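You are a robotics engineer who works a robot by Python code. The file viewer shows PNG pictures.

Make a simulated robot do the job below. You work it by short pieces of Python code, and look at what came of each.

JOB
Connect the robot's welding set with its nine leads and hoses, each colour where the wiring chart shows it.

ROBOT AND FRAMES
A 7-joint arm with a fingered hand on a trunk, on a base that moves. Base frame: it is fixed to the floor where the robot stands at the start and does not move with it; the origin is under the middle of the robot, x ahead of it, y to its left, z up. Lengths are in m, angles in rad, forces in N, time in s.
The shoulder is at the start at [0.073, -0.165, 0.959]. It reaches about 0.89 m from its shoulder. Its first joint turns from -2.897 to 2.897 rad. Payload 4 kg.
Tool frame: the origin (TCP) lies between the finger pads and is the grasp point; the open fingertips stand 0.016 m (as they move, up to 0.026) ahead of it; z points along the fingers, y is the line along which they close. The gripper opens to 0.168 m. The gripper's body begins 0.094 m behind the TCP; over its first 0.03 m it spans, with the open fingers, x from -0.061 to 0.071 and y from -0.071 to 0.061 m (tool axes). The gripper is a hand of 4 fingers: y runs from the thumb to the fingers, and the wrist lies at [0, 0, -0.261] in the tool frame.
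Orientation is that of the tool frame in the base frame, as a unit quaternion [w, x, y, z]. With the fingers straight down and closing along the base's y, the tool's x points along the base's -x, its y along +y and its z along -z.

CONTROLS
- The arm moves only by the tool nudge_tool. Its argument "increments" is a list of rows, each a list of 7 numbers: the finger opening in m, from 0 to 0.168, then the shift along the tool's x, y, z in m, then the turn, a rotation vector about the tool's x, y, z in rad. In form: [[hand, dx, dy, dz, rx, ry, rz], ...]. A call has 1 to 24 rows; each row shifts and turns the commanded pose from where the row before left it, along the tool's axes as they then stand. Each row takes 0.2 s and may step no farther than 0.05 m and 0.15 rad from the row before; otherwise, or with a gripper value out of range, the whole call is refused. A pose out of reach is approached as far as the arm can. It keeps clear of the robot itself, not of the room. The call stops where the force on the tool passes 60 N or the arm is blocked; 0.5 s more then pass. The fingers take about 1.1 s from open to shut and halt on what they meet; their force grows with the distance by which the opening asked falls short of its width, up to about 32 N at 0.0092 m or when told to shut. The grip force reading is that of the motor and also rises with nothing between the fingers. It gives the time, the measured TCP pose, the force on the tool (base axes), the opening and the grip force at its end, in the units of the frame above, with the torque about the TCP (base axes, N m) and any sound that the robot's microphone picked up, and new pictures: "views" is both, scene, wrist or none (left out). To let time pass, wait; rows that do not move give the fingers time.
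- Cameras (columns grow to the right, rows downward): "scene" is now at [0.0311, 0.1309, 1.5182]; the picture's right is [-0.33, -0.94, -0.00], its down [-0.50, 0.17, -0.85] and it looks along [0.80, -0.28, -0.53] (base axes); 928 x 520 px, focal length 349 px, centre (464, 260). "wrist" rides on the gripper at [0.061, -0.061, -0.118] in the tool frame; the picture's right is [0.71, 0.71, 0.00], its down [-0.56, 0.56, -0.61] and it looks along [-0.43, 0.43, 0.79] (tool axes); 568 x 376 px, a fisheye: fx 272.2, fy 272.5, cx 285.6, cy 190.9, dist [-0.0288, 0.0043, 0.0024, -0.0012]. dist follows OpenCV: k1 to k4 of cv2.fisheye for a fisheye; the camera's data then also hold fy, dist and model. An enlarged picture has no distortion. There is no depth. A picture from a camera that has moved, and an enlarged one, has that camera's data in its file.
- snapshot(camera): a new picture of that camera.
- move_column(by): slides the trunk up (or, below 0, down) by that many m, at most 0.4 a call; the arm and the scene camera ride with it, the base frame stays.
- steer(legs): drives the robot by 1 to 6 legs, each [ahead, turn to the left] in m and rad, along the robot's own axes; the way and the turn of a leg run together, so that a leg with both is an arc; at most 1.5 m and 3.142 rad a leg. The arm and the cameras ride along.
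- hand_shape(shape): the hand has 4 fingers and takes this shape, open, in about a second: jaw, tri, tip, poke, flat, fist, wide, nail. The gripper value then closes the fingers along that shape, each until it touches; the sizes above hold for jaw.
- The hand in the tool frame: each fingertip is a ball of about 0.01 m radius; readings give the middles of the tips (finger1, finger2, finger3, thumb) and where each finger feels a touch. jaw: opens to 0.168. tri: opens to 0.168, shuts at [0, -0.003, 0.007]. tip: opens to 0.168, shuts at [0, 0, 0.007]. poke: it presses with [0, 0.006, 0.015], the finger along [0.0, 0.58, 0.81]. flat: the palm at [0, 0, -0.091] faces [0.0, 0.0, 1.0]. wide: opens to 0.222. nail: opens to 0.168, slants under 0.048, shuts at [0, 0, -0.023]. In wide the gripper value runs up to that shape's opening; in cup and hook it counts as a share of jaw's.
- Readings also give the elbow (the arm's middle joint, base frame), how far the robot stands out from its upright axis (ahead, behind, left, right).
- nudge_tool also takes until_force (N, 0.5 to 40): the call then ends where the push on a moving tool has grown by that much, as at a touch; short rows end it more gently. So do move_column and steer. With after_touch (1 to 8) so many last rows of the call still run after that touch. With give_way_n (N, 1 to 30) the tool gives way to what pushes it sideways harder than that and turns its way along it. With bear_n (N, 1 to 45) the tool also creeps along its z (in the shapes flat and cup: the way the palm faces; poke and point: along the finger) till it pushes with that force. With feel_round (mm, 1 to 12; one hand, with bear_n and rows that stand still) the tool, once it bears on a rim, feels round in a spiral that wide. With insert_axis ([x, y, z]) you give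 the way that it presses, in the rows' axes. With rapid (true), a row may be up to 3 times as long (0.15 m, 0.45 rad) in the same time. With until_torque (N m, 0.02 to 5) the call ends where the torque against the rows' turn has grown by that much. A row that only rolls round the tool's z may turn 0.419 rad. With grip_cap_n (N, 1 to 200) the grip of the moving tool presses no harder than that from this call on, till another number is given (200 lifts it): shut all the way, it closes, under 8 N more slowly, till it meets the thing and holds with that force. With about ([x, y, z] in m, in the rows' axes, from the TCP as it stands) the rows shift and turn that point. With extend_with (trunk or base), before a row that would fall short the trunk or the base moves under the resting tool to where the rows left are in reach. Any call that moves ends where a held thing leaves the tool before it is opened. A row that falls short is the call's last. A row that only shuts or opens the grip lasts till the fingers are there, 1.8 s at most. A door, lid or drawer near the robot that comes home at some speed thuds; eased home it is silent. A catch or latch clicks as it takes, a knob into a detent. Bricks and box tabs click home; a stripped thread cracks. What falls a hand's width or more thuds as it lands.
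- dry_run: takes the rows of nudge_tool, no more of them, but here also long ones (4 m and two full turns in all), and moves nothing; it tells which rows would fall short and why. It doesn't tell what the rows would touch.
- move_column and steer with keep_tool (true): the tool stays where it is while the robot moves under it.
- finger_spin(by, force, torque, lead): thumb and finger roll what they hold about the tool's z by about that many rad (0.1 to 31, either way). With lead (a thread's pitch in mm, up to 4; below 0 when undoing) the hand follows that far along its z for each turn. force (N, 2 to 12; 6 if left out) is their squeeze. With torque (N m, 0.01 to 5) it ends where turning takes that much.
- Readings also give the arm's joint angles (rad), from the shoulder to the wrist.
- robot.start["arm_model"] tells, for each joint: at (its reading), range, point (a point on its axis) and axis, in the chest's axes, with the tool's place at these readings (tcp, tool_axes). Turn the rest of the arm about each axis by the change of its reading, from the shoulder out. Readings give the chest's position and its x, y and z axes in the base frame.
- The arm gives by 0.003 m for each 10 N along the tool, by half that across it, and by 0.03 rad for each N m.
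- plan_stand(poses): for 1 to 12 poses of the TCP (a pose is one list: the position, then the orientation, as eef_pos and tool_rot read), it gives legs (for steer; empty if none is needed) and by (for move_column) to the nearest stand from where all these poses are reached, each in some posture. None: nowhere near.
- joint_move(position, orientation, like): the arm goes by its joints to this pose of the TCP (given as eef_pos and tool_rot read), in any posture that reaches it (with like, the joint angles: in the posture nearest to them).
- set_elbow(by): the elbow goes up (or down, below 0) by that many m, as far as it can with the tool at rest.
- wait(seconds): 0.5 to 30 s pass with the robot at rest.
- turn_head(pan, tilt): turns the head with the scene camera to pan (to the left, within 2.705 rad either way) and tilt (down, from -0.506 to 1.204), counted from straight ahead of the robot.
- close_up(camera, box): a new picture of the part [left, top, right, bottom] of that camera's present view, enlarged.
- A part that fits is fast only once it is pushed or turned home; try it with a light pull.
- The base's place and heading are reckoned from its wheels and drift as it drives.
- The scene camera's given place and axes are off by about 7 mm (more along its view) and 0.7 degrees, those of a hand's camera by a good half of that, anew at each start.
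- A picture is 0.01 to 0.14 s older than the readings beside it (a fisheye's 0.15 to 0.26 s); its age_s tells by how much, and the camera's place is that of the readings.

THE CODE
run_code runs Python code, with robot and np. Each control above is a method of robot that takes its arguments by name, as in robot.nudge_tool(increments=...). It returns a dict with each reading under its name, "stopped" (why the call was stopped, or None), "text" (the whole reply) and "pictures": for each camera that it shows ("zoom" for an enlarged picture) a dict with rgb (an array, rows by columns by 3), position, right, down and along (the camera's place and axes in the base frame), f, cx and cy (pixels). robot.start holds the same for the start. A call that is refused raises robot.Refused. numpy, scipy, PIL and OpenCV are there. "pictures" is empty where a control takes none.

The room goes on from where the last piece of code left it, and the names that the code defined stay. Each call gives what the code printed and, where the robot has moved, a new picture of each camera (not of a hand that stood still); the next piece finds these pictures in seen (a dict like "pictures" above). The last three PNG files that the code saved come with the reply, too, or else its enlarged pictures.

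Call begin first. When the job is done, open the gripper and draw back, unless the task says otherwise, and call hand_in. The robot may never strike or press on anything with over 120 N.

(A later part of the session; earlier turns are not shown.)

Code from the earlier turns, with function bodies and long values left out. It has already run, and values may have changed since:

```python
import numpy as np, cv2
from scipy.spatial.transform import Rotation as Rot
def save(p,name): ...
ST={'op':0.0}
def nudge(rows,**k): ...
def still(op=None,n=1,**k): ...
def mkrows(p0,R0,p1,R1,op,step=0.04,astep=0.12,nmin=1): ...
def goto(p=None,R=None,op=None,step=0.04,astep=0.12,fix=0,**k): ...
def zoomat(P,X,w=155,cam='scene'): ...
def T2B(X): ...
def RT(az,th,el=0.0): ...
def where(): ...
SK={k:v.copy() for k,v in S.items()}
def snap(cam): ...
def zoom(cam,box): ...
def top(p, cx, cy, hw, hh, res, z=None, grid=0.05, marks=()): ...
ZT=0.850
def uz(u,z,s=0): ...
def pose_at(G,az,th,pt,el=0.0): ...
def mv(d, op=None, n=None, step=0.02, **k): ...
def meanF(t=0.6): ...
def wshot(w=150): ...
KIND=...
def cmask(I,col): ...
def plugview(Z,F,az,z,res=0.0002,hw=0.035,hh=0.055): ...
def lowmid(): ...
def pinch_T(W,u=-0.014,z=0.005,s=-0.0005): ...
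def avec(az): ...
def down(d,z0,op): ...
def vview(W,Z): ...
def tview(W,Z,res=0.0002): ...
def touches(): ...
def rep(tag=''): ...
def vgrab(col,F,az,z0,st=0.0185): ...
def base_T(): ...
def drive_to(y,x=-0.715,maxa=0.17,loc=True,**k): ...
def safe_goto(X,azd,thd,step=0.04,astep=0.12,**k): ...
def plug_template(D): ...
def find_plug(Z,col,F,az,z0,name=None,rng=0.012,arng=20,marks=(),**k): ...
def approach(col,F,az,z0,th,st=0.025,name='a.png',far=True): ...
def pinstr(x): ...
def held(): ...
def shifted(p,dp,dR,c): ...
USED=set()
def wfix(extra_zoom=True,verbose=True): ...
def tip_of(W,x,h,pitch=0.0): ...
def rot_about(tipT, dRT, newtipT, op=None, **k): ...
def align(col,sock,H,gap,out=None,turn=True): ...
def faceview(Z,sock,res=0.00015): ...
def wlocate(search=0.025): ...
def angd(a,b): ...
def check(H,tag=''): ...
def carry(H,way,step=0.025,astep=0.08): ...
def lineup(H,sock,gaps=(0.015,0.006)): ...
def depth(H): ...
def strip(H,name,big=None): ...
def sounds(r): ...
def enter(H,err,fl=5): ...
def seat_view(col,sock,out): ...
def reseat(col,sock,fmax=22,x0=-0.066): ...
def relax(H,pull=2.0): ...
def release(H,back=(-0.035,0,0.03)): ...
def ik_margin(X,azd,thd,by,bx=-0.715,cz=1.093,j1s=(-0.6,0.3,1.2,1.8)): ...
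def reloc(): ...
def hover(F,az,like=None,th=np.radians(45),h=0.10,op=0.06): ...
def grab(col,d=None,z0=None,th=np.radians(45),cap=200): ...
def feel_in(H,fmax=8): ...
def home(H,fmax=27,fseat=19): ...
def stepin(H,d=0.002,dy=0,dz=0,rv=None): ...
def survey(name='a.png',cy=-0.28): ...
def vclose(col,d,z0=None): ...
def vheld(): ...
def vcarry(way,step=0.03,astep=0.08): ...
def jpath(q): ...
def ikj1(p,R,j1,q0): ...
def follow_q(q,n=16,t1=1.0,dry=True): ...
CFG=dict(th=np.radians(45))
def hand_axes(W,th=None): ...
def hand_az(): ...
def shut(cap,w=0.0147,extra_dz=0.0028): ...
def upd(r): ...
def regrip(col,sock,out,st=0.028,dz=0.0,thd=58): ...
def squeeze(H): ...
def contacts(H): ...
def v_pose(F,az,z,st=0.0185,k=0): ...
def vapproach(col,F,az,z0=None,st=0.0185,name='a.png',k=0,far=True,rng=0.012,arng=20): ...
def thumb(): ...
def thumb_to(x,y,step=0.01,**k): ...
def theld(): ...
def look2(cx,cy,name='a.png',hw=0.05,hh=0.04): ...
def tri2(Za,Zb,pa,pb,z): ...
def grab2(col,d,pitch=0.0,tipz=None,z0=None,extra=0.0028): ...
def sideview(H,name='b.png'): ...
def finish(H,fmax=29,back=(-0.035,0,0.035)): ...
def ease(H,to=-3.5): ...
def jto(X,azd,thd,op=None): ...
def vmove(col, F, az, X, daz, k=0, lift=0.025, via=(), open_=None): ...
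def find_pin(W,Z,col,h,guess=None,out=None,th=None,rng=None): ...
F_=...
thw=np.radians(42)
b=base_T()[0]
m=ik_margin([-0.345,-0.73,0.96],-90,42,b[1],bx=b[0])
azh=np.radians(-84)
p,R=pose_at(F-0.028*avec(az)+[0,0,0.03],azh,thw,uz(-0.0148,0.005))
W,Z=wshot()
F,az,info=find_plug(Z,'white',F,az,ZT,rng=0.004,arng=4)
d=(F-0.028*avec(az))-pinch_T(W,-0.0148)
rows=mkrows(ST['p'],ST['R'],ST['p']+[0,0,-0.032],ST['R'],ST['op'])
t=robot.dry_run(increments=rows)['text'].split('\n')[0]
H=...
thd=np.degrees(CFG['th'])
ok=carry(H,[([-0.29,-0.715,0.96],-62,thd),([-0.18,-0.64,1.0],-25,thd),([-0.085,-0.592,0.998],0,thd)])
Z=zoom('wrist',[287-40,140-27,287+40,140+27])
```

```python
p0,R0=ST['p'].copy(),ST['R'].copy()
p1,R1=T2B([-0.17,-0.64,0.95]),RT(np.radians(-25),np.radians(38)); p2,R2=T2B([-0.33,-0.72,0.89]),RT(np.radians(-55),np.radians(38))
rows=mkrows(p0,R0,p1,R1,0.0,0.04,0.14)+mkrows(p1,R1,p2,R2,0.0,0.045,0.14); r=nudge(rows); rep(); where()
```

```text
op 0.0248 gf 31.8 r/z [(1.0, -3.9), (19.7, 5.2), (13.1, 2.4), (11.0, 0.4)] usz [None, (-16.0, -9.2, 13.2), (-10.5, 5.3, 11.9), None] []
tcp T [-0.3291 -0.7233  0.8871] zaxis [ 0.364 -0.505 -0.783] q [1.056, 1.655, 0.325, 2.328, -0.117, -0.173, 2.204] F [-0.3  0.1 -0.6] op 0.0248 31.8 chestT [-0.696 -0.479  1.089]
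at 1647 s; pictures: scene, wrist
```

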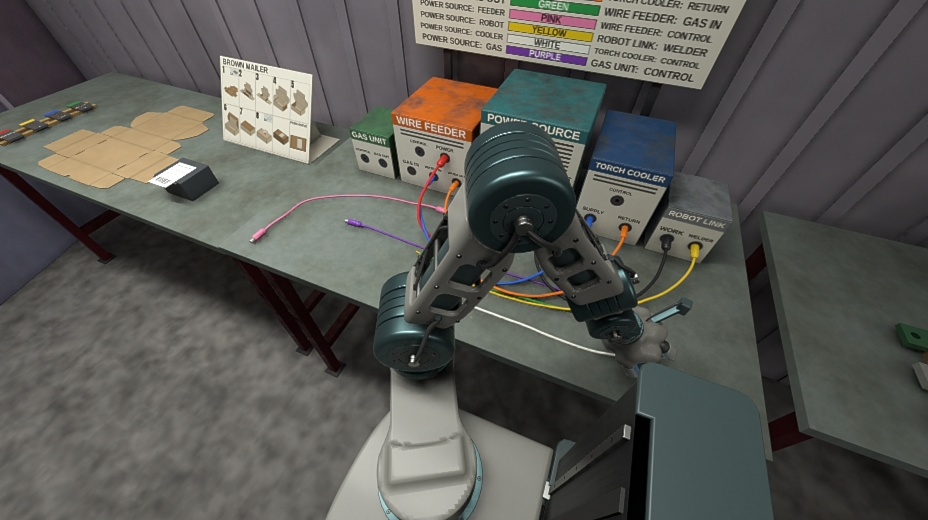

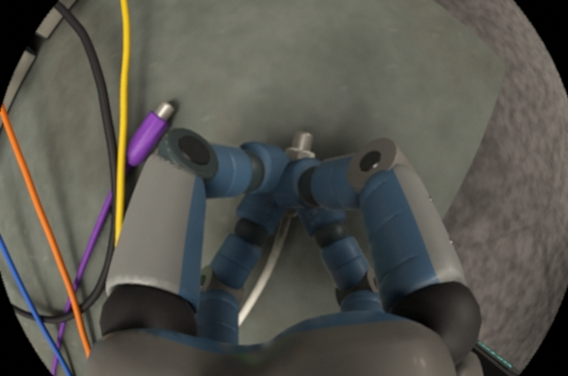

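```python
r=mv([0,0,-0.012],n=6,until_force=2); still(0.04,2); mv([0,0,0.035],op=0.05,n=2); still(n=1)
W,Z=wshot(220); F,az,info=find_plug(Z,'white',[-0.320,-0.745],np.radians(-72),ZT,'b.png',rng=0.018,arng=24); print(F,np.degrees(az),info)
```

```text
[-0.3242 -0.7478  0.8583] -76.19750707772172 {'score': np.float64(0.84)}
at 1654 s; pictures: scene, wrist, b.png
```

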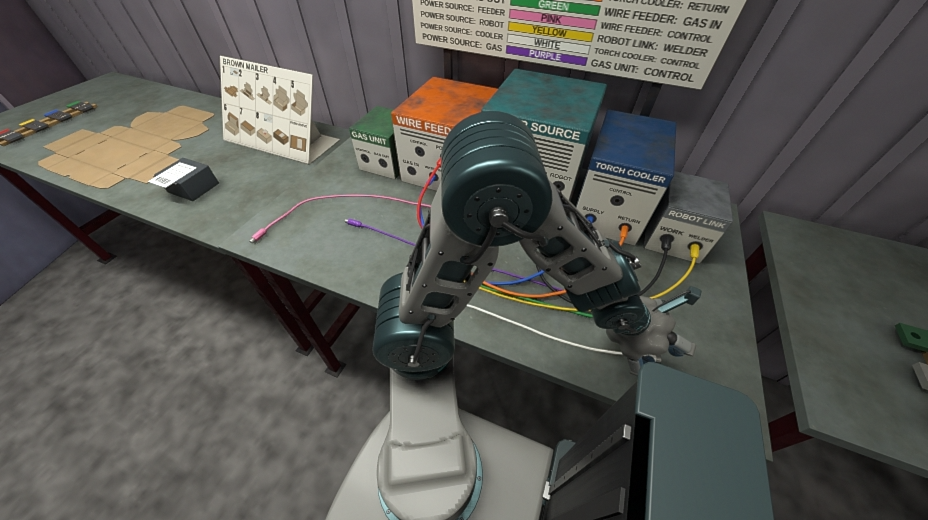

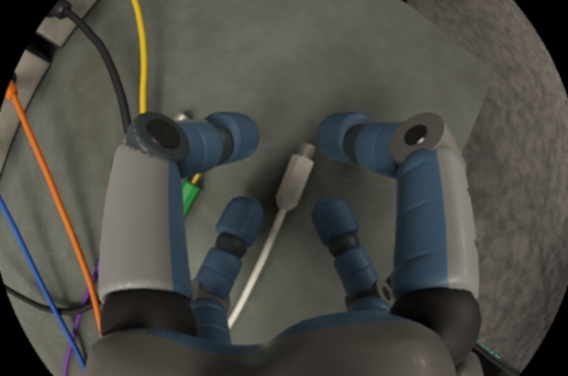

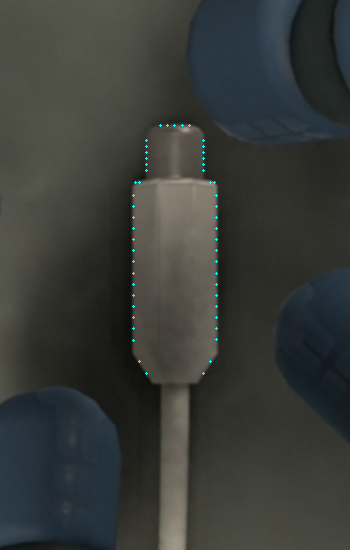

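```python
thw=np.radians(34); F,az,d=approach('white',F,az,ZT,thw,st=0.027,far=False)
H=grab2('white',d,extra=0.0035)
mv([0,0,0.025],n=2); rep('lift'); strip(H,'a.png')
```

```text
near [-0.325  -0.7478  0.8583] -76.3 {'score': np.float64(0.94)} d [ 0.0024  0.0005 -0.0302]
down [0.0123 0.0131]
shut op 0.0308 gf 32.3 r/z [(3.1, -4.1), (20.0, 3.5), (19.3, 4.4), (11.9, -0.2)] usz [None, (-13.9, -8.3, 5.3), (-14.1, 8.6, 3.8), None] []
tips h 0.0129 h -0.015 a 30.9 s -0.5 yaw 0.1 sc 0.994 0.91 F [-1.3  0.5  2.9]
lift op 0.0308 gf 31.9 r/z [(3.1, -4.1), (20.0, 3.5), (19.3, 4.4), (11.9, -0.2)] usz [None, (-14.7, -8.9, 5.6), (-13.4, 7.7, 3.7), None] []
at 1674 s; pictures: scene, wrist, a.png
```

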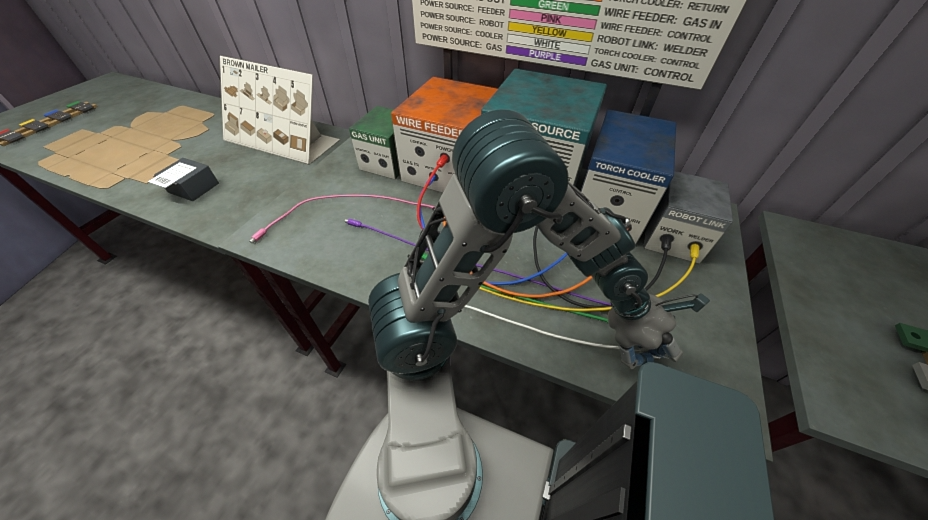

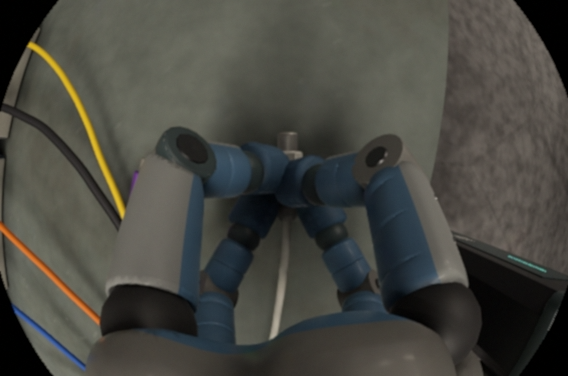

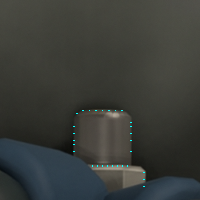

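```python
s='''
def flow(way,step=0.035,astep=0.1):
    p0,R0=ST['p'].copy(),ST['R'].copy(); rows=[]
    for X,a_,t_ in way:
        p1,R1=T2B(X),RT(np.radians(a_),np.radians(t_)); rows+=mkrows(p0,R0,p1,R1,ST['op'],step,astep); p0,R0=p1,R1
    if len(rows)>23: return flow(way,step*1.15,min(astep*1.15,0.149))
    t=robot.dry_run(increments=rows)['text'].split('\\n')[0]
    if t.startswith('would fall short'): print('DRY',t[:300]); return None
    return nudge(rows+[[ST['op'],0,0,0,0,0,0]])
def pinzoom(name='a.png'):
    Z=zoom('wrist',[287-40,140-27,287+40,140+27]); save(np.clip(255*(Z['rgb']/255.)**0.7,0,255).astype(np.uint8),name)
def deliver(H,sock,way,dz=0.0):
    thd=np.degrees(CFG['th']); S=SK[sock]; X=[-H['x'][0]-0.022,S[1]-H['x'][1],S[2]-H['h']]
    r=flow([(w[0],w[1],thd) for w in way]+[(X,0,thd)]); rep('arrived')
    if r is None or not held(): return False
    tip,err,dR,W,Z=align(H['col'],sock,H,0.009,H['L'])
    if np.linalg.norm(Rot.from_matrix(dR).as_rotvec())<0.03: dR=np.eye(3)
    rot_about(tip,dR,tip+err+[0,0,dz])
    tip,err,dR,W,Z=align(H['col'],sock,H,0.009,H['L']); H.update(tip=tip-[0,0,dz],pS=ST['p'].copy(),sock=sock,Z=Z); err[2]+=dz
    if not held(): return False
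    d0=enter(H,err,fl=2.5); rep(); contacts(H); return d0
'''
open('h40.py','w').write(s); exec(s)
d0=deliver(H,'TC_CONTROL',[([-0.27,-0.70,0.96],-55),([-0.17,-0.63,1.0],-22)])
if d0 is not False and d0>1.8:
    for i in range(4):
        dd,F_=stepin(H,0.002,*(np.clip(F_[1:]*0.0004,-0.001,0.001)*(np.abs(F_[1:])>0.9)*(i>0)))
        if F_[0]<-7 or not held() or dd[0]>6.5: break
pinzoom(); strip(H,'b.png')
```

```text
arrived op 0.0307 gf 32.7 r/z [(3.3, -4.8), (20.0, 3.5), (19.3, 4.4), (11.9, -0.2)] usz [None, (-14.1, -8.6, 4.7), (-13.6, 9.1, 3.9), None] []
wfix ['TC_CONTROL'] dp [-1.6  2.5 -0.4] dr [4.6 3.3 1. ] res 0.17
 pin a 31.2 s -0.4 yaw 0.4 sc 0.996 sc 0.71 tip-sock mm [-21.3   0.8  -1.9] axis [ 1.     0.003 -0.004] seen
wfix ['TC_CONTROL'] dp [-1.   1.9 -0.2] dr [3.9 2.  0.6] res 0.4
 pin a 31.2 s -0.3 yaw 0.4 sc 1.002 sc 0.75 tip-sock mm [-9.2 -0.2 -1. ] axis [ 1.     0.002 -0.005] seen
enter [ 3.6  0.9 -2.6] [-0.1 -0.6 -0.4] []
 op 0.0307 gf 32.4 r/z [(3.3, -4.8), (20.0, 3.5), (19.3, 4.4), (11.9, -0.2)] usz [None, (-14.8, -8.2, 5.3), (-14.5, 8.8, 4.0), None] []
   contact [-35.8  -9.5   2. ]
   contact [-36.2   7.5   3.3]
   [2.4 0.2 0.6] [-3.4 -0.4 -0.2] M [-0.02 -0.  ] [20.0, 19.3] 32.0 -xx-
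   [ 5.3  0.4 -0.1] [-3.8  0.   0.1] M [ 0.01 -0.03] [20.0, 19.3] 31.7 -xx-
   [7.  0.2 0. ] [-7.1  0.6  0.4] M [-0.01 -0.04] [20.0, 19.3] 31.6 -xx-
at 1692 s; pictures: scene, wrist, a.png, b.png
```

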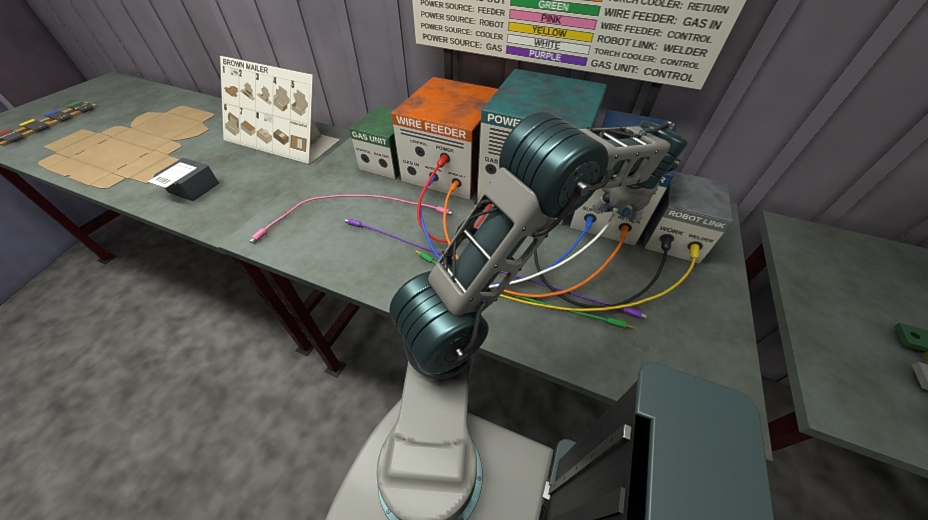

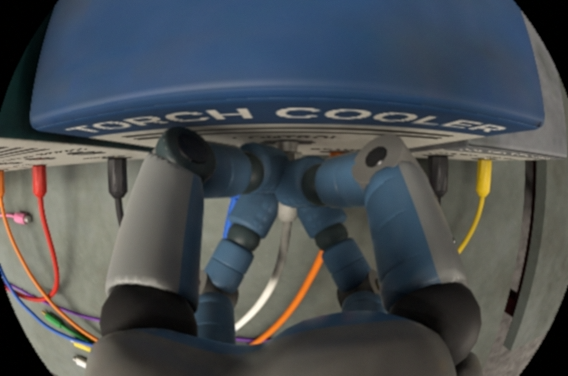

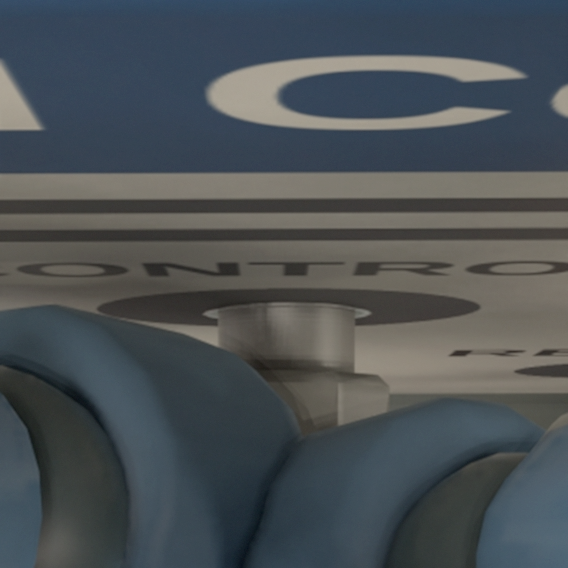

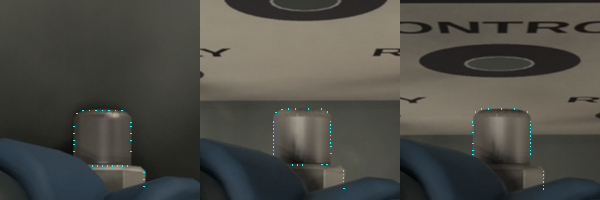

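```python
s='''
def pushon(H,fmax=17,fseat=13):
    for i in range(7):
        dd,F_=stepin(H,0.0025)
        if F_[0]<-fmax or not held() or (H.get('snap') and F_[0]<-fseat) or abs(F_[1:]).max()>6 or abs(H['M'][1])>0.25: break
    print('snap',H.get('snap'))
'''
open('h41.py','w').write(s); exec(s)
pushon(H); pinzoom('b.png')
ease(H,-2); o=release(H); save(o,'a.png')
```

```text
[ 7.3 -1.  -0.9] [-9.3  0.2  0.3] M [-0.01 -0.04] [20.0, 19.3] 32.5 -xx-
   [11.2  0.1  0.9] [-9.7  1.   0.6] M [-0.08 -0.05] [20.0, 19.3] 31.7 -xxx
   [ 1697.8 heard: snap ]
   [10.1  0.9 -1.1] [-13.2   0.2  -0.2] M [-0.33  0.14] [20.0, 19.3] 31.9 -xxx
snap True
release [0.1 0.2 0.9] [-4.9 -0.4  0.2] [0.8 0.2 0.2] []
at 1708 s; pictures: scene, wrist, b.png, a.png
```

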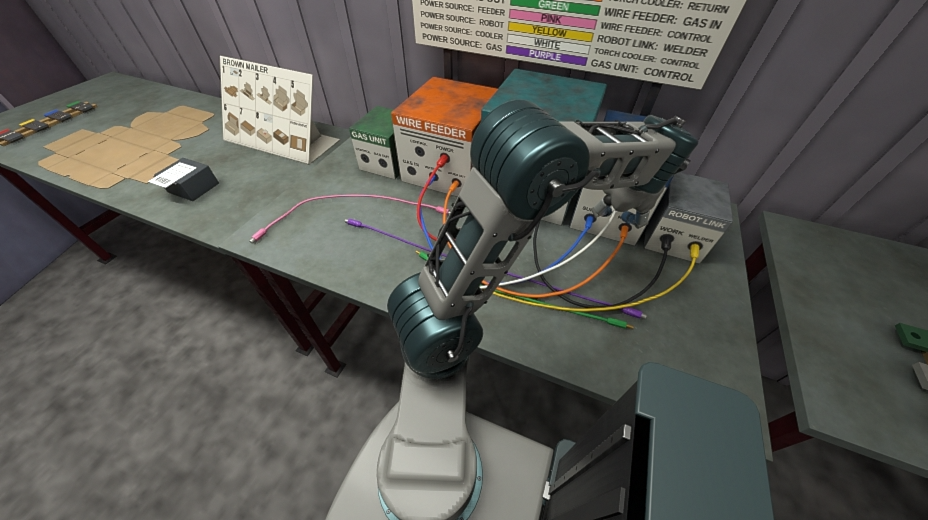

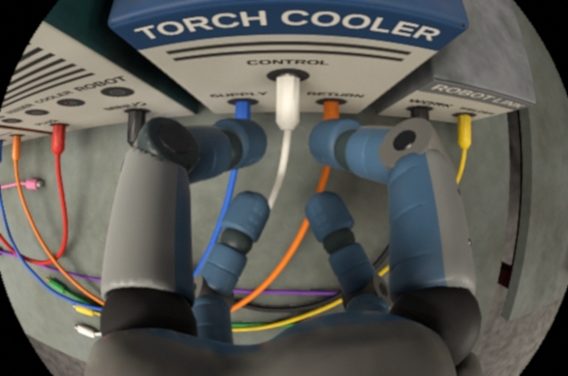

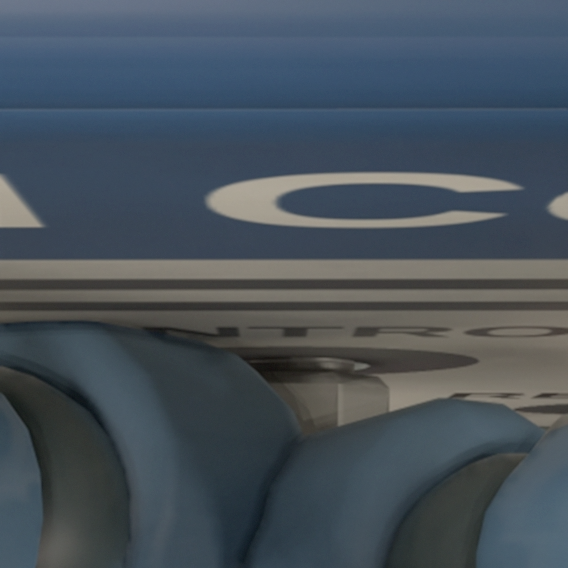

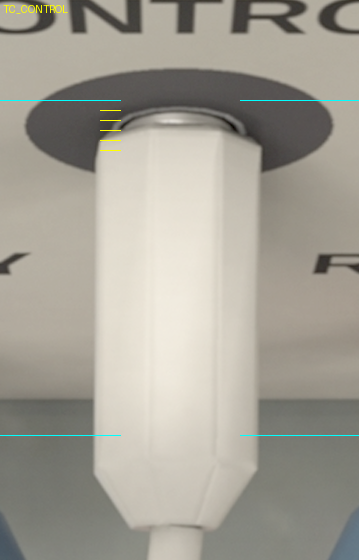

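```python
USED.discard('TC_CONTROL')
r=safe_goto([-0.07,-0.592,1.025],0,56)
H=regrip('white','TC_CONTROL',0.002,st=0.031,thd=56); squeeze(H)
if held():
    H['snap']=True; pushon(H,fmax=18,fseat=16); pinzoom('b.png'); ease(H,-1.5); o=release(H); save(o,'a.png')
```

```text
d [ 0.0109 -0.0008 -0.0227] 0.0374
at [ 2.9 -0.9  1.5] [-1.3 -0.7 -0.3] 0.0349 
closed op 0.0276 gf 31.9 r/z [(5.7, -2.8), (20.9, 5.8), (19.3, 5.4), (10.8, 0.2)] usz [None, (-14.4, -8.3, 4.4), (-13.6, 7.4, 4.7), None] []
[-0.6 -0.3 -2.1]
   contact [-29.5  -8.7   0.4]
   contact [-29.3   8.5   1.1]
   [ 9.3  0.4 -0.4] [-4.4 -0.8 -2.3] M [-0.    0.02] [20.9, 19.3] 31.9 -xx-
   [ 9.6 -1.1 -0.2] [-8.9 -0.1 -1.6] M [-0.   -0.01] [20.9, 19.3] 32.0 -xx-
   [11.1 -0.8 -1.5] [-10.5   0.4  -1.9] M [-0.08 -0.02] [20.9, 19.3] 31.8 -xx-
   [11.5 -0.9 -1.8] [-16.1   0.6  -2.3] M [-0.06 -0.04] [20.9, 19.3] 31.9 -xx-
snap True
release [-0.2 -1.4  0.3] [ 0.9 -0.9 -0.3] [0.2 1.2 0.1] []
at 1736 s; pictures: scene, wrist, b.png, a.png
```

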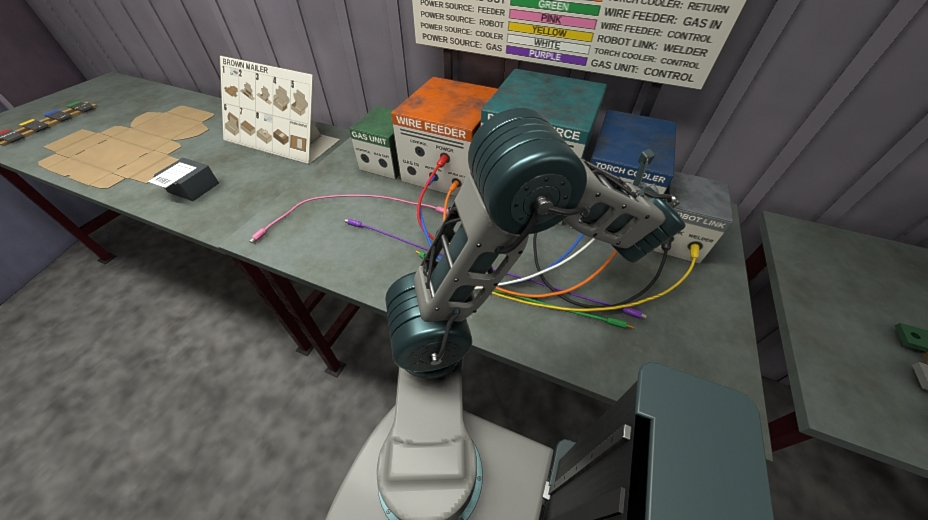

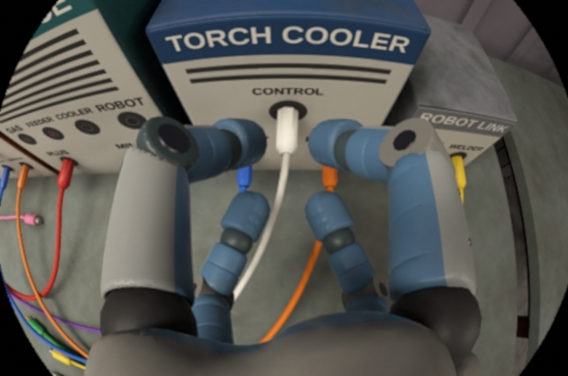

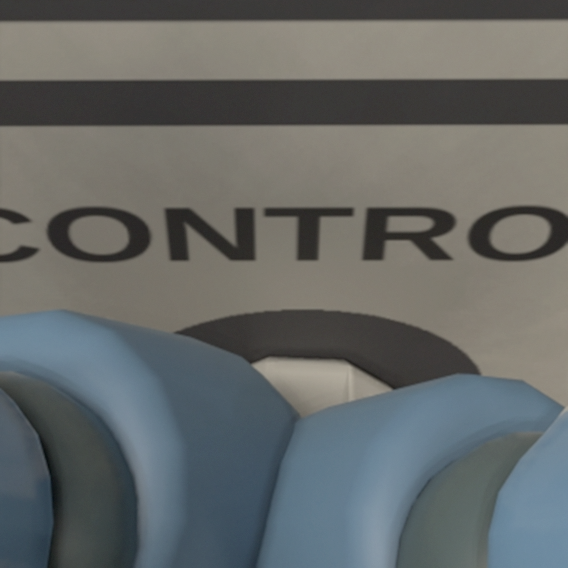

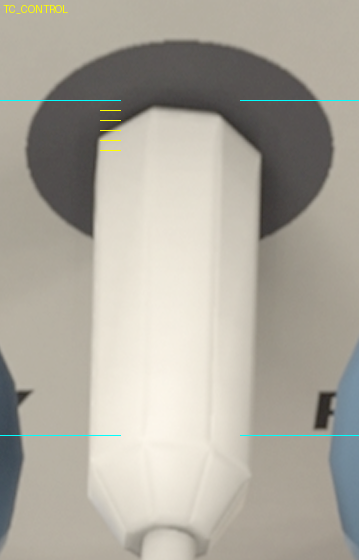

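```python
s='''
def seat_more(col,sock,out=0.0015,thd=56,name='a.png',st=0.031):
    S=SK[sock]; USED.discard(sock)
    r=safe_goto([-0.07,S[1],S[2]+0.05],0,thd)
    if r is None: USED.add(sock); return
    H=regrip(col,sock,out,st=st,thd=thd); squeeze(H)
    if held():
        H['snap']=out<0.003; pushon(H,fmax=26 if KIND[col]!='ctl' else 19,fseat=16); ease(H,-1.5)
    o=release(H); save(o,name); return H
'''
open('h42.py','w').write(s); exec(s)
r=safe_goto([-0.12,-0.70,1.03],0,56)
H=seat_more('yellow','RL_WELDER')
```

```text
d [ 0.0078  0.001  -0.0241] 0.0376
at [0.2 1.3 0.8] [-0.8 -0.7  0.5] 0.034 
closed op 0.0079 gf 32.1 r/z [(8.6, 6.9), (22.1, 6.1), (18.3, 5.1), (6.9, 6.7)] usz [None, (-14.9, -9.1, 5.9), (-14.1, 7.8, 5.1), None] []
[ 0.4 -0.8  0.9]
   contact [-28.7  -8.   -0.7]
   contact [-30.8   8.1   1. ]
   [11.  -0.2  0.3] [-3.   0.1  0.9] M [-0.05 -0.01] [22.1, 17.8] 31.9 -xx-
   [11.1 -0.9  0.9] [-8.3  1.   1.3] M [-0.03  0.01] [22.1, 17.8] 32.3 -xx-
   [12.3 -0.6  0.2] [-12.5   2.3   1.7] M [-0.08 -0.02] [22.1, 17.8] 32.0 -xx-
   [12.5 -0.8  0.2] [-16.    2.4   1.1] M [-0.1   0.02] [22.1, 17.8] 32.3 -xx-
snap True
release [-0.5 -1.4  0.1] [0.2 0.1 0.2] [-0.3 -0.9 -0.3] []
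at 1763 s; pictures: scene, wrist, a.png
```

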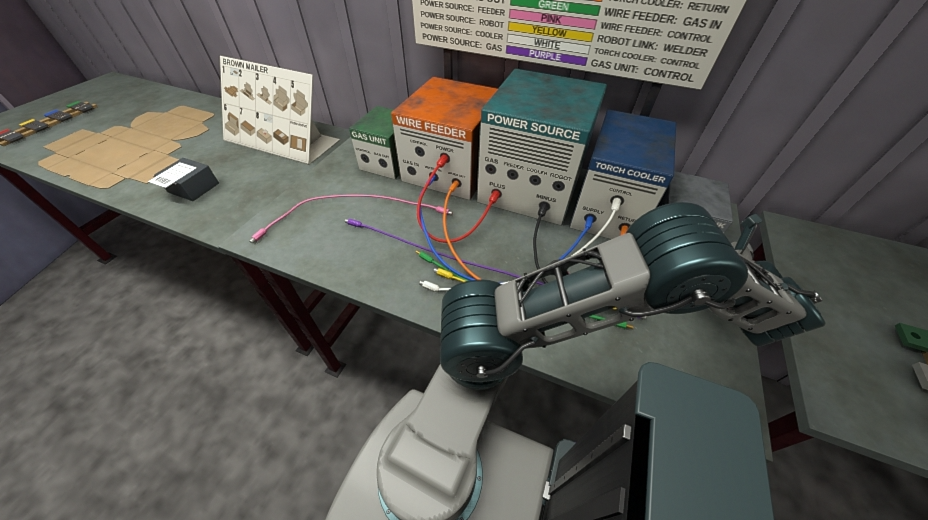

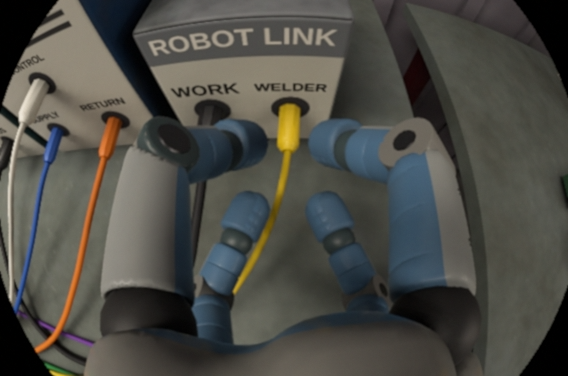

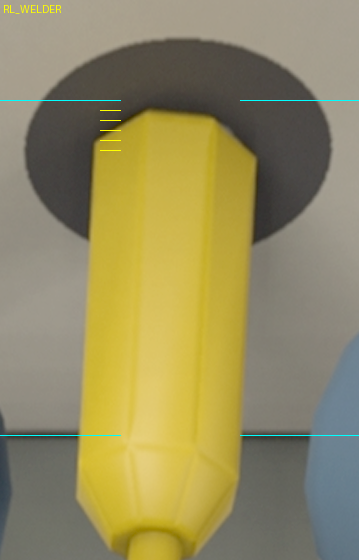

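```python
r=safe_goto([-0.17,-0.72,1.08],0,45,op=0.05); r=safe_goto([-0.26,-0.42,1.08],40,35); r=safe_goto([-0.32,-0.23,0.98],90,34,op=0.11); still(n=1); where()
W=snap('wrist'); Z1=zoomat(W,T2B([-0.31,-0.24,0.857]),300,'wrist'); save(top(Z1,-0.31,-0.25,0.12,0.10,0.0003,z=ZT+0.008,grid=0.02),'a.png')
```

```text
goto residual 0.0057 0.008 []
tcp T [-0.3192 -0.2312  0.9809] zaxis [-0.003  0.563 -0.827] q [0.869, 1.196, 0.026, 2.316, -0.908, 0.888, 0.998] F [ 1.   0.1 -0.4] op 0.1089 0.1 chestT [-0.696 -0.481  1.09 ]
at 1769 s; pictures: scene, wrist, a.png
```

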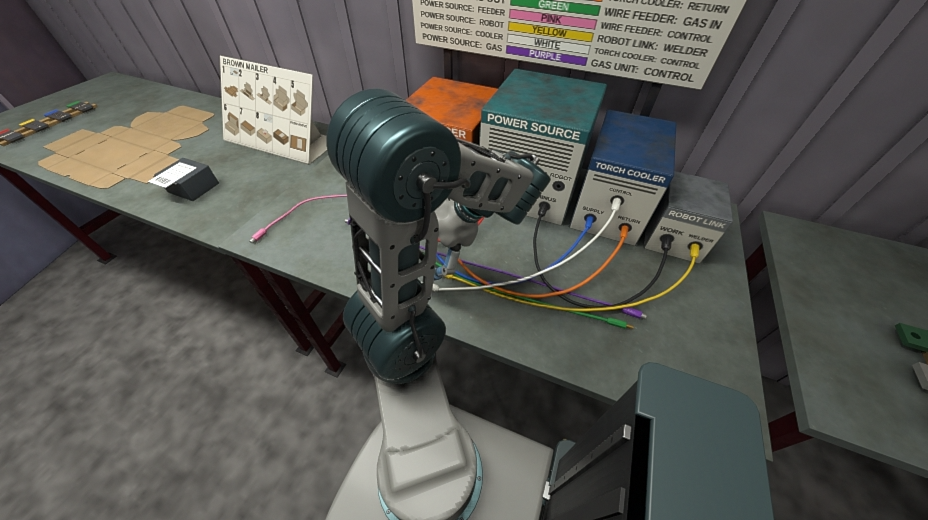

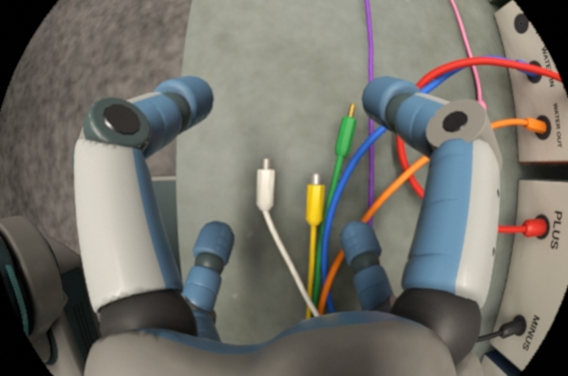

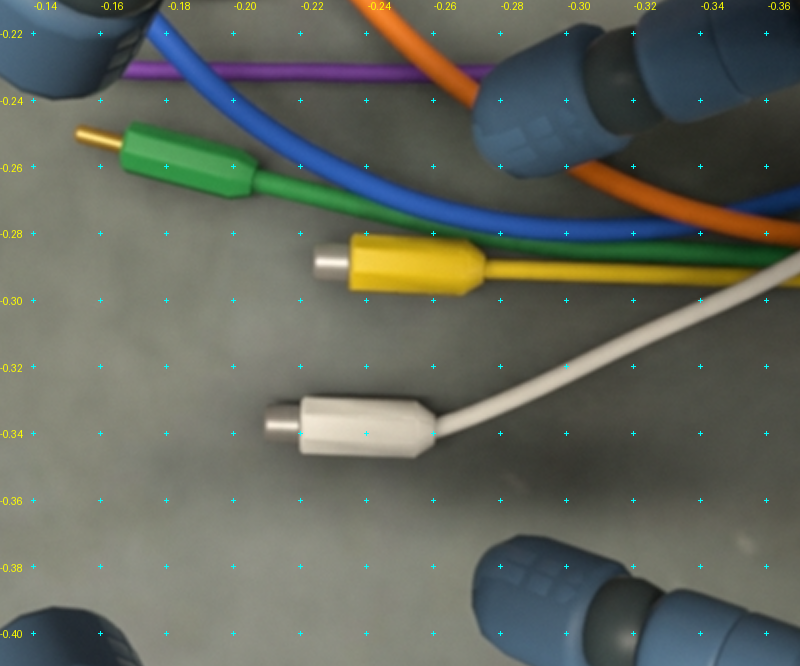

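```python
b=base_T()[0]; print(ik_margin([-0.376,-0.267,0.875],120,34,b[1],bx=b[0]))
res=vmove('white',[-0.3375,-0.220],np.radians(89),(-0.378,-0.262),28,k=0,lift=0.015); print(res)
if res:
    F,az=res; F,az,d=approach('white',F,az,ZT,np.radians(34),st=0.029,far=True); where()
```

```text
(array([ 0.63,  1.42,  0.45,  2.18, -0.55,  0.95,  0.17]), np.float64(0.38))
v [-0.3383 -0.2253  0.8583] 88.2 {'score': np.float64(0.93)} d [-0.0012 -0.0045 -0.0377]
tips [0.0103 0.0111 0.0106 0.0106]
vshut op 0.026 gf 31.9 r/z [(14.7, 3.9), (18.5, 5.7), (17.5, 4.5), (14.9, 1.6)] usz [(10.5, -8.0, 4.4), (-9.5, -7.9, 4.6), (-8.6, 7.5, 4.4), (11.8, 8.7, 4.7)] []
(array([-0.3862, -0.2454,  0.    ]), np.float64(2.0279566781196783))
far [-0.3866 -0.2411  0.8583] 123.4 {'score': np.float64(0.94)}
near [-0.3861 -0.2408  0.8583] 123.3 {'score': np.float64(0.95)} d [ 0.0003  0.0005 -0.0296]
tcp T [-0.3776 -0.2584  0.9   ] zaxis [-0.31   0.467 -0.828] q [0.707, 1.297, 0.34, 2.217, -0.607, 1.023, 0.234] F [-0.2  0.1 -0.5] op 0.0451 0.1 chestT [-0.695 -0.48   1.089]
at 1789 s; pictures: scene, wrist, a.png
```

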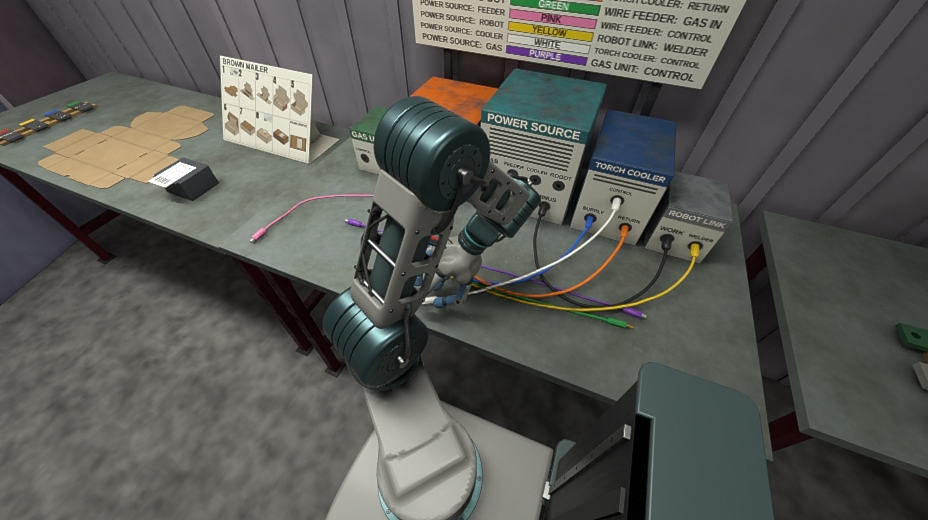

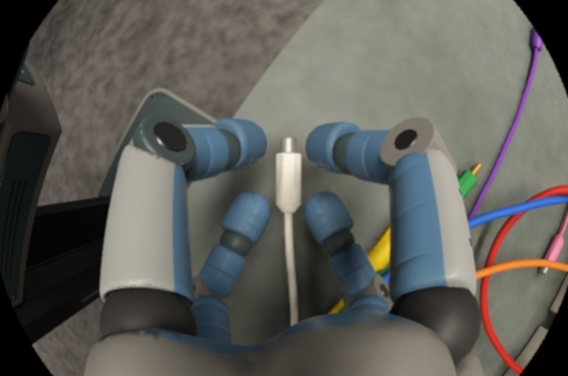

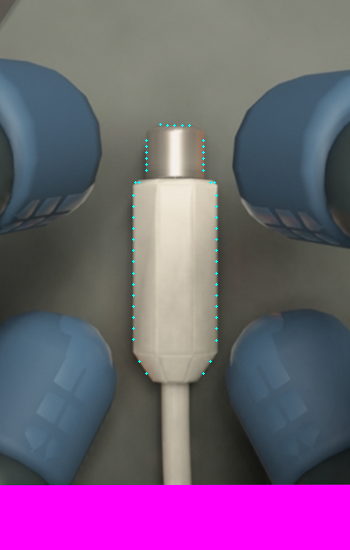

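```python
s='''
def start_in(H,d0,stop=6.5):
    if d0 is False: return False
    for i in range(5):
        dd,F_=stepin(H,0.002,*((np.clip(F_[1:]*0.0004,-0.001,0.001)*(np.abs(F_[1:])>0.9)) if i else (0,0)))
        if F_[0]<-7 or not held() or dd[0]>stop or abs(H['M'][1])>0.25: break
    return dd[0]
def goodgrip():
    t=touches(); return held() and max(t[1][2],t[2][2])<8.2
'''
open('h43.py','w').write(s); exec(s)
H=grab2('white',d,extra=0.0035); mv([0,0,0.025],n=2); rep('lift')
if goodgrip():
    d0=deliver(H,'PS_COOLER',[([-0.31,-0.26,0.96],88),([-0.21,-0.31,1.0],48),([-0.12,-0.37,1.0],12)])
    dd=start_in(H,d0)
pinzoom(); strip(H,'b.png')
```

```text
down [0.0121 0.0113]
shut op 0.0312 gf 32.0 r/z [(5.0, -4.1), (20.1, 4.0), (20.6, 3.8), (11.5, 0.1)] usz [None, (-14.1, -8.6, 3.5), (-13.9, 8.6, 4.4), None] []
tips h 0.0114 h -0.0138 a 33.0 s -0.5 yaw 1.7 sc 0.973 0.73 F [-0.1 -0.2  2.7]
lift op 0.0311 gf 32.4 r/z [(2.3, -3.6), (20.1, 4.0), (20.6, 3.8), (11.5, 0.1)] usz [None, (-14.2, -8.4, 4.3), (-14.4, 8.5, 4.2), None] []
arrived op 0.0307 gf 32.0 r/z [(2.3, -3.6), (20.1, 4.0), (20.6, 3.8), (11.5, 0.1)] usz [None, (-14.4, -9.3, 3.4), (-13.8, 7.6, 4.1), None] []
wfix ['PS_COOLER', 'PS_FEEDER', 'PS_GAS', 'PS_ROBOT'] dp [-1.   2.4 -0.4] dr [4.6 2.1 3.5] res 0.22
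 pin a 33.9 s -0.6 yaw 0.1 sc 0.976 sc 0.68 tip-sock mm [-21.9   4.2   0.9] axis [1.    0.009 0.003] seen
wfix ['PS_COOLER', 'PS_FEEDER', 'PS_ROBOT'] dp [-1.4  2.3 -0.5] dr [4.2 2.8 1.6] res 0.18
 pin a 33.1 s -1.0 yaw -1.0 sc 0.982 sc 0.72 tip-sock mm [-10.   -0.6  -0.8] axis [ 1.    -0.009  0.001] seen
enter [ 0.1 -1.1  0.7] [-0.8 -0.2 -0.2] []
 op 0.0307 gf 32.2 r/z [(2.3, -3.6), (20.1, 4.0), (20.6, 3.8), (11.5, 0.1)] usz [None, (-14.5, -8.7, 3.3), (-14.7, 8.6, 5.4), None] []
   contact [-41.5  -9.9   4.3]
   contact [-40.6   7.4   2.4]
   [ 0.3 -1.1  0.8] [-5.1 -0.1  0.8] M [0.01 0.03] [20.1, 20.6] 31.7 -xx-
   [ 0.5 -1.1  0.6] [-7.9 -0.1  1.5] M [-0.02 -0.05] [20.1, 20.6] 31.9 -xx-
at 1823 s; pictures: scene, wrist, a.png, b.png
```

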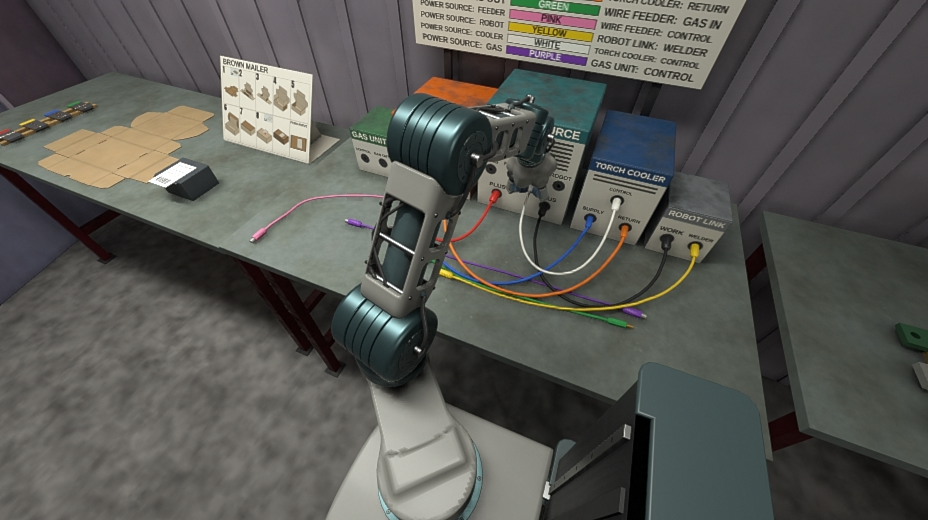

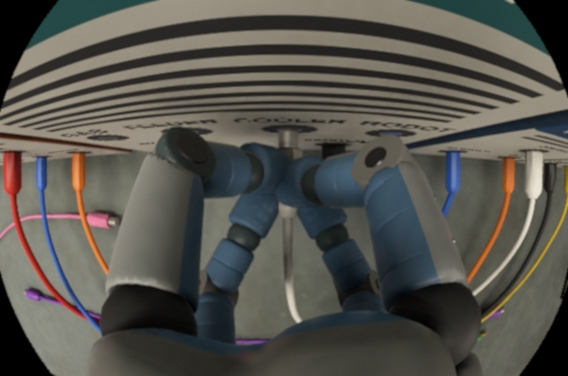

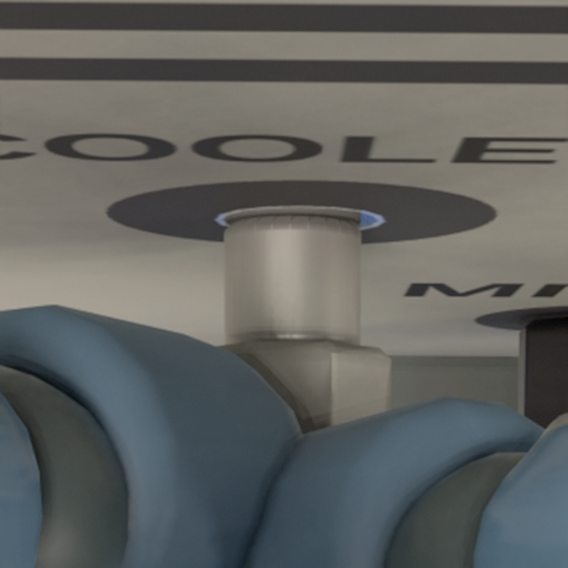

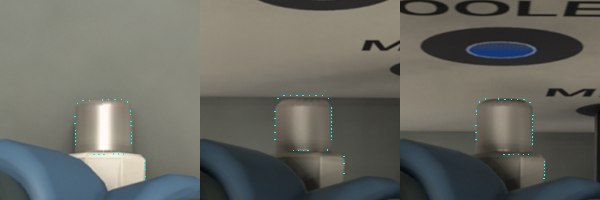

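```python
def retry(H,dy,dz,stop=6.5):
    F_=meanF(0.5); stepin(H,F_[0]/2000-0.0015); stepin(H,0.0,dy,dz); H['tip']=H['tip']-[0,depth(H)[1]/1000,depth(H)[2]/1000]
    return start_in(H,0,stop)
dd=retry(H,-0.0007,0.0025); pinzoom()
```

```text
[-2.1 -1.5 -1.5] [-0.3 -0.  -0.6] M [-0.04 -0.02] [20.1, 20.6] 32.4 -xx-
   [-1.7 -1.1  2.2] [-0.  -0.3 -0. ] M [-0.04 -0.01] [20.1, 20.6] 32.0 -xx-
   [ 0.7 -0.4 -0.6] [-0.3  0.3  0.3] M [-0.03 -0.02] [20.1, 20.6] 32.3 -xx-
   [2.9 0.7 0.4] [-2.6  0.6  0.9] M [-0.02 -0.01] [20.1, 20.6] 31.3 -xx-
   [ 3.1 -0.8  1.5] [-3.5  0.4  0.4] M [0.   0.04] [20.1, 20.6] 32.2 -xx-
   [ 5.1 -1.2  0.8] [-4.3 -0.4  1. ] M [-0.06 -0.02] [20.1, 20.6] 32.1 -xx-
   [6.3 0.2 0.2] [-6.6 -0.9  0.5] M [-0.06 -0.03] [20.1, 20.6] 32.0 -xx-
at 1835 s; pictures: scene, wrist, a.png
```

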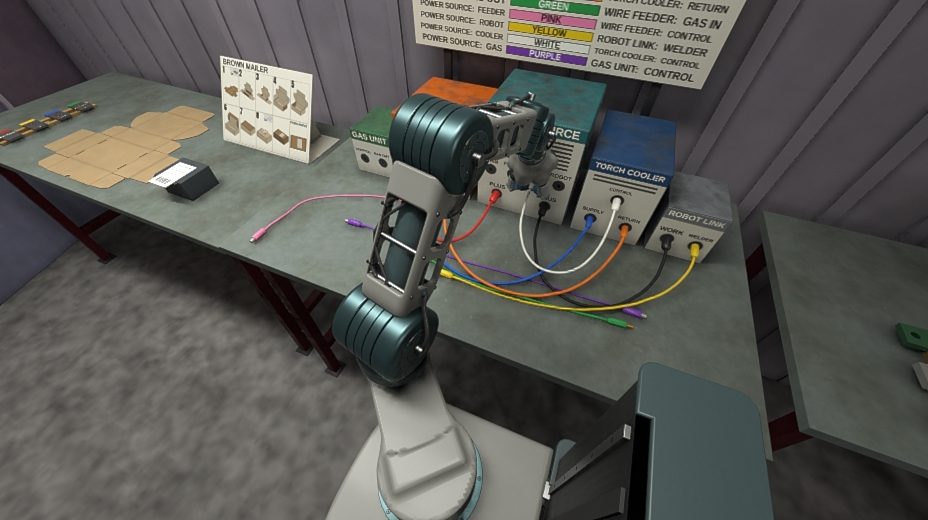

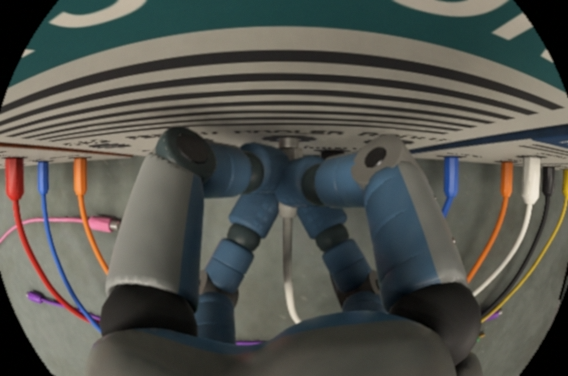

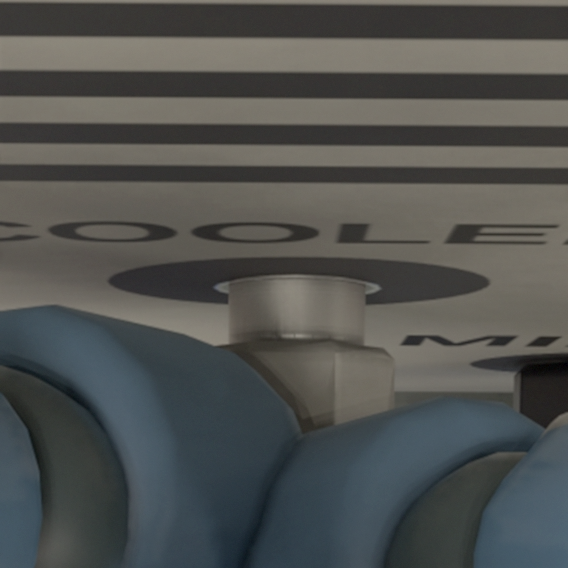

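```python
pushon(H,fmax=15,fseat=12); ease(H,-2); o=release(H); save(o,'b.png')
if H.get('snap'): H=seat_more('white','PS_COOLER')
```

```text
[6.8 0.2 1.1] [-10.   -1.6   1.5] M [-0.03 -0.04] [20.1, 20.6] 32.0 -xx-
   [ 9.7 -0.7  1.4] [-8.8 -0.8  0.6] M [-0.07 -0.03] [20.1, 20.6] 32.0 -xx-
   [ 1840.6 heard: snap ]
   [11.7 -0.7 -0.4] [-11.4  -0.6   0.9] M [-0.09 -0.04] [20.1, 20.6] 32.8 -xx-
   [12.  -0.7 -0.6] [-16.6  -0.4   1.5] M [-0.08 -0.03] [20.1, 20.6] 32.0 -xx-
snap True
release [ 0.4 -0.9  1.4] [-2.6 -0.1  0.4] [-0.   0.3  0.2] []
d [ 0.0088 -0.0018 -0.0214] 0.0387
at [0.1 0.3 2.2] [-0.3 -0.3  0.1] 0.0352 
closed op 0.0276 gf 31.5 r/z [(6.1, -2.1), (21.5, 5.0), (18.7, 3.7), (10.4, -0.1)] usz [None, (-13.0, -9.1, 5.6), (-13.6, 8.1, 5.1), None] []
[-2.3 -1.5 -4.3]
   contact [-31.9  -9.8   0.4]
   contact [-32.    7.3   1.1]
   [10.3 -1.5 -2. ] [-8.4 -1.1 -4. ] M [-0.13  0.  ] [21.5, 18.7] 32.0 -xx-
   [10.6 -1.6 -2. ] [-13.7  -1.2  -3.4] M [-0.13 -0.02] [21.5, 18.7] 32.2 -xx-
   [10.2 -0.9 -1.1] [-17.5  -1.5  -3.3] M [-0.13 -0.05] [21.5, 18.7] 32.3 -xx-
snap True
release [ 0.4 -0.1 -0.9] [0.4 0.  1. ] [-0.6  0.6  0.6] []
at 1879 s; pictures: scene, wrist, b.png, a.png
```

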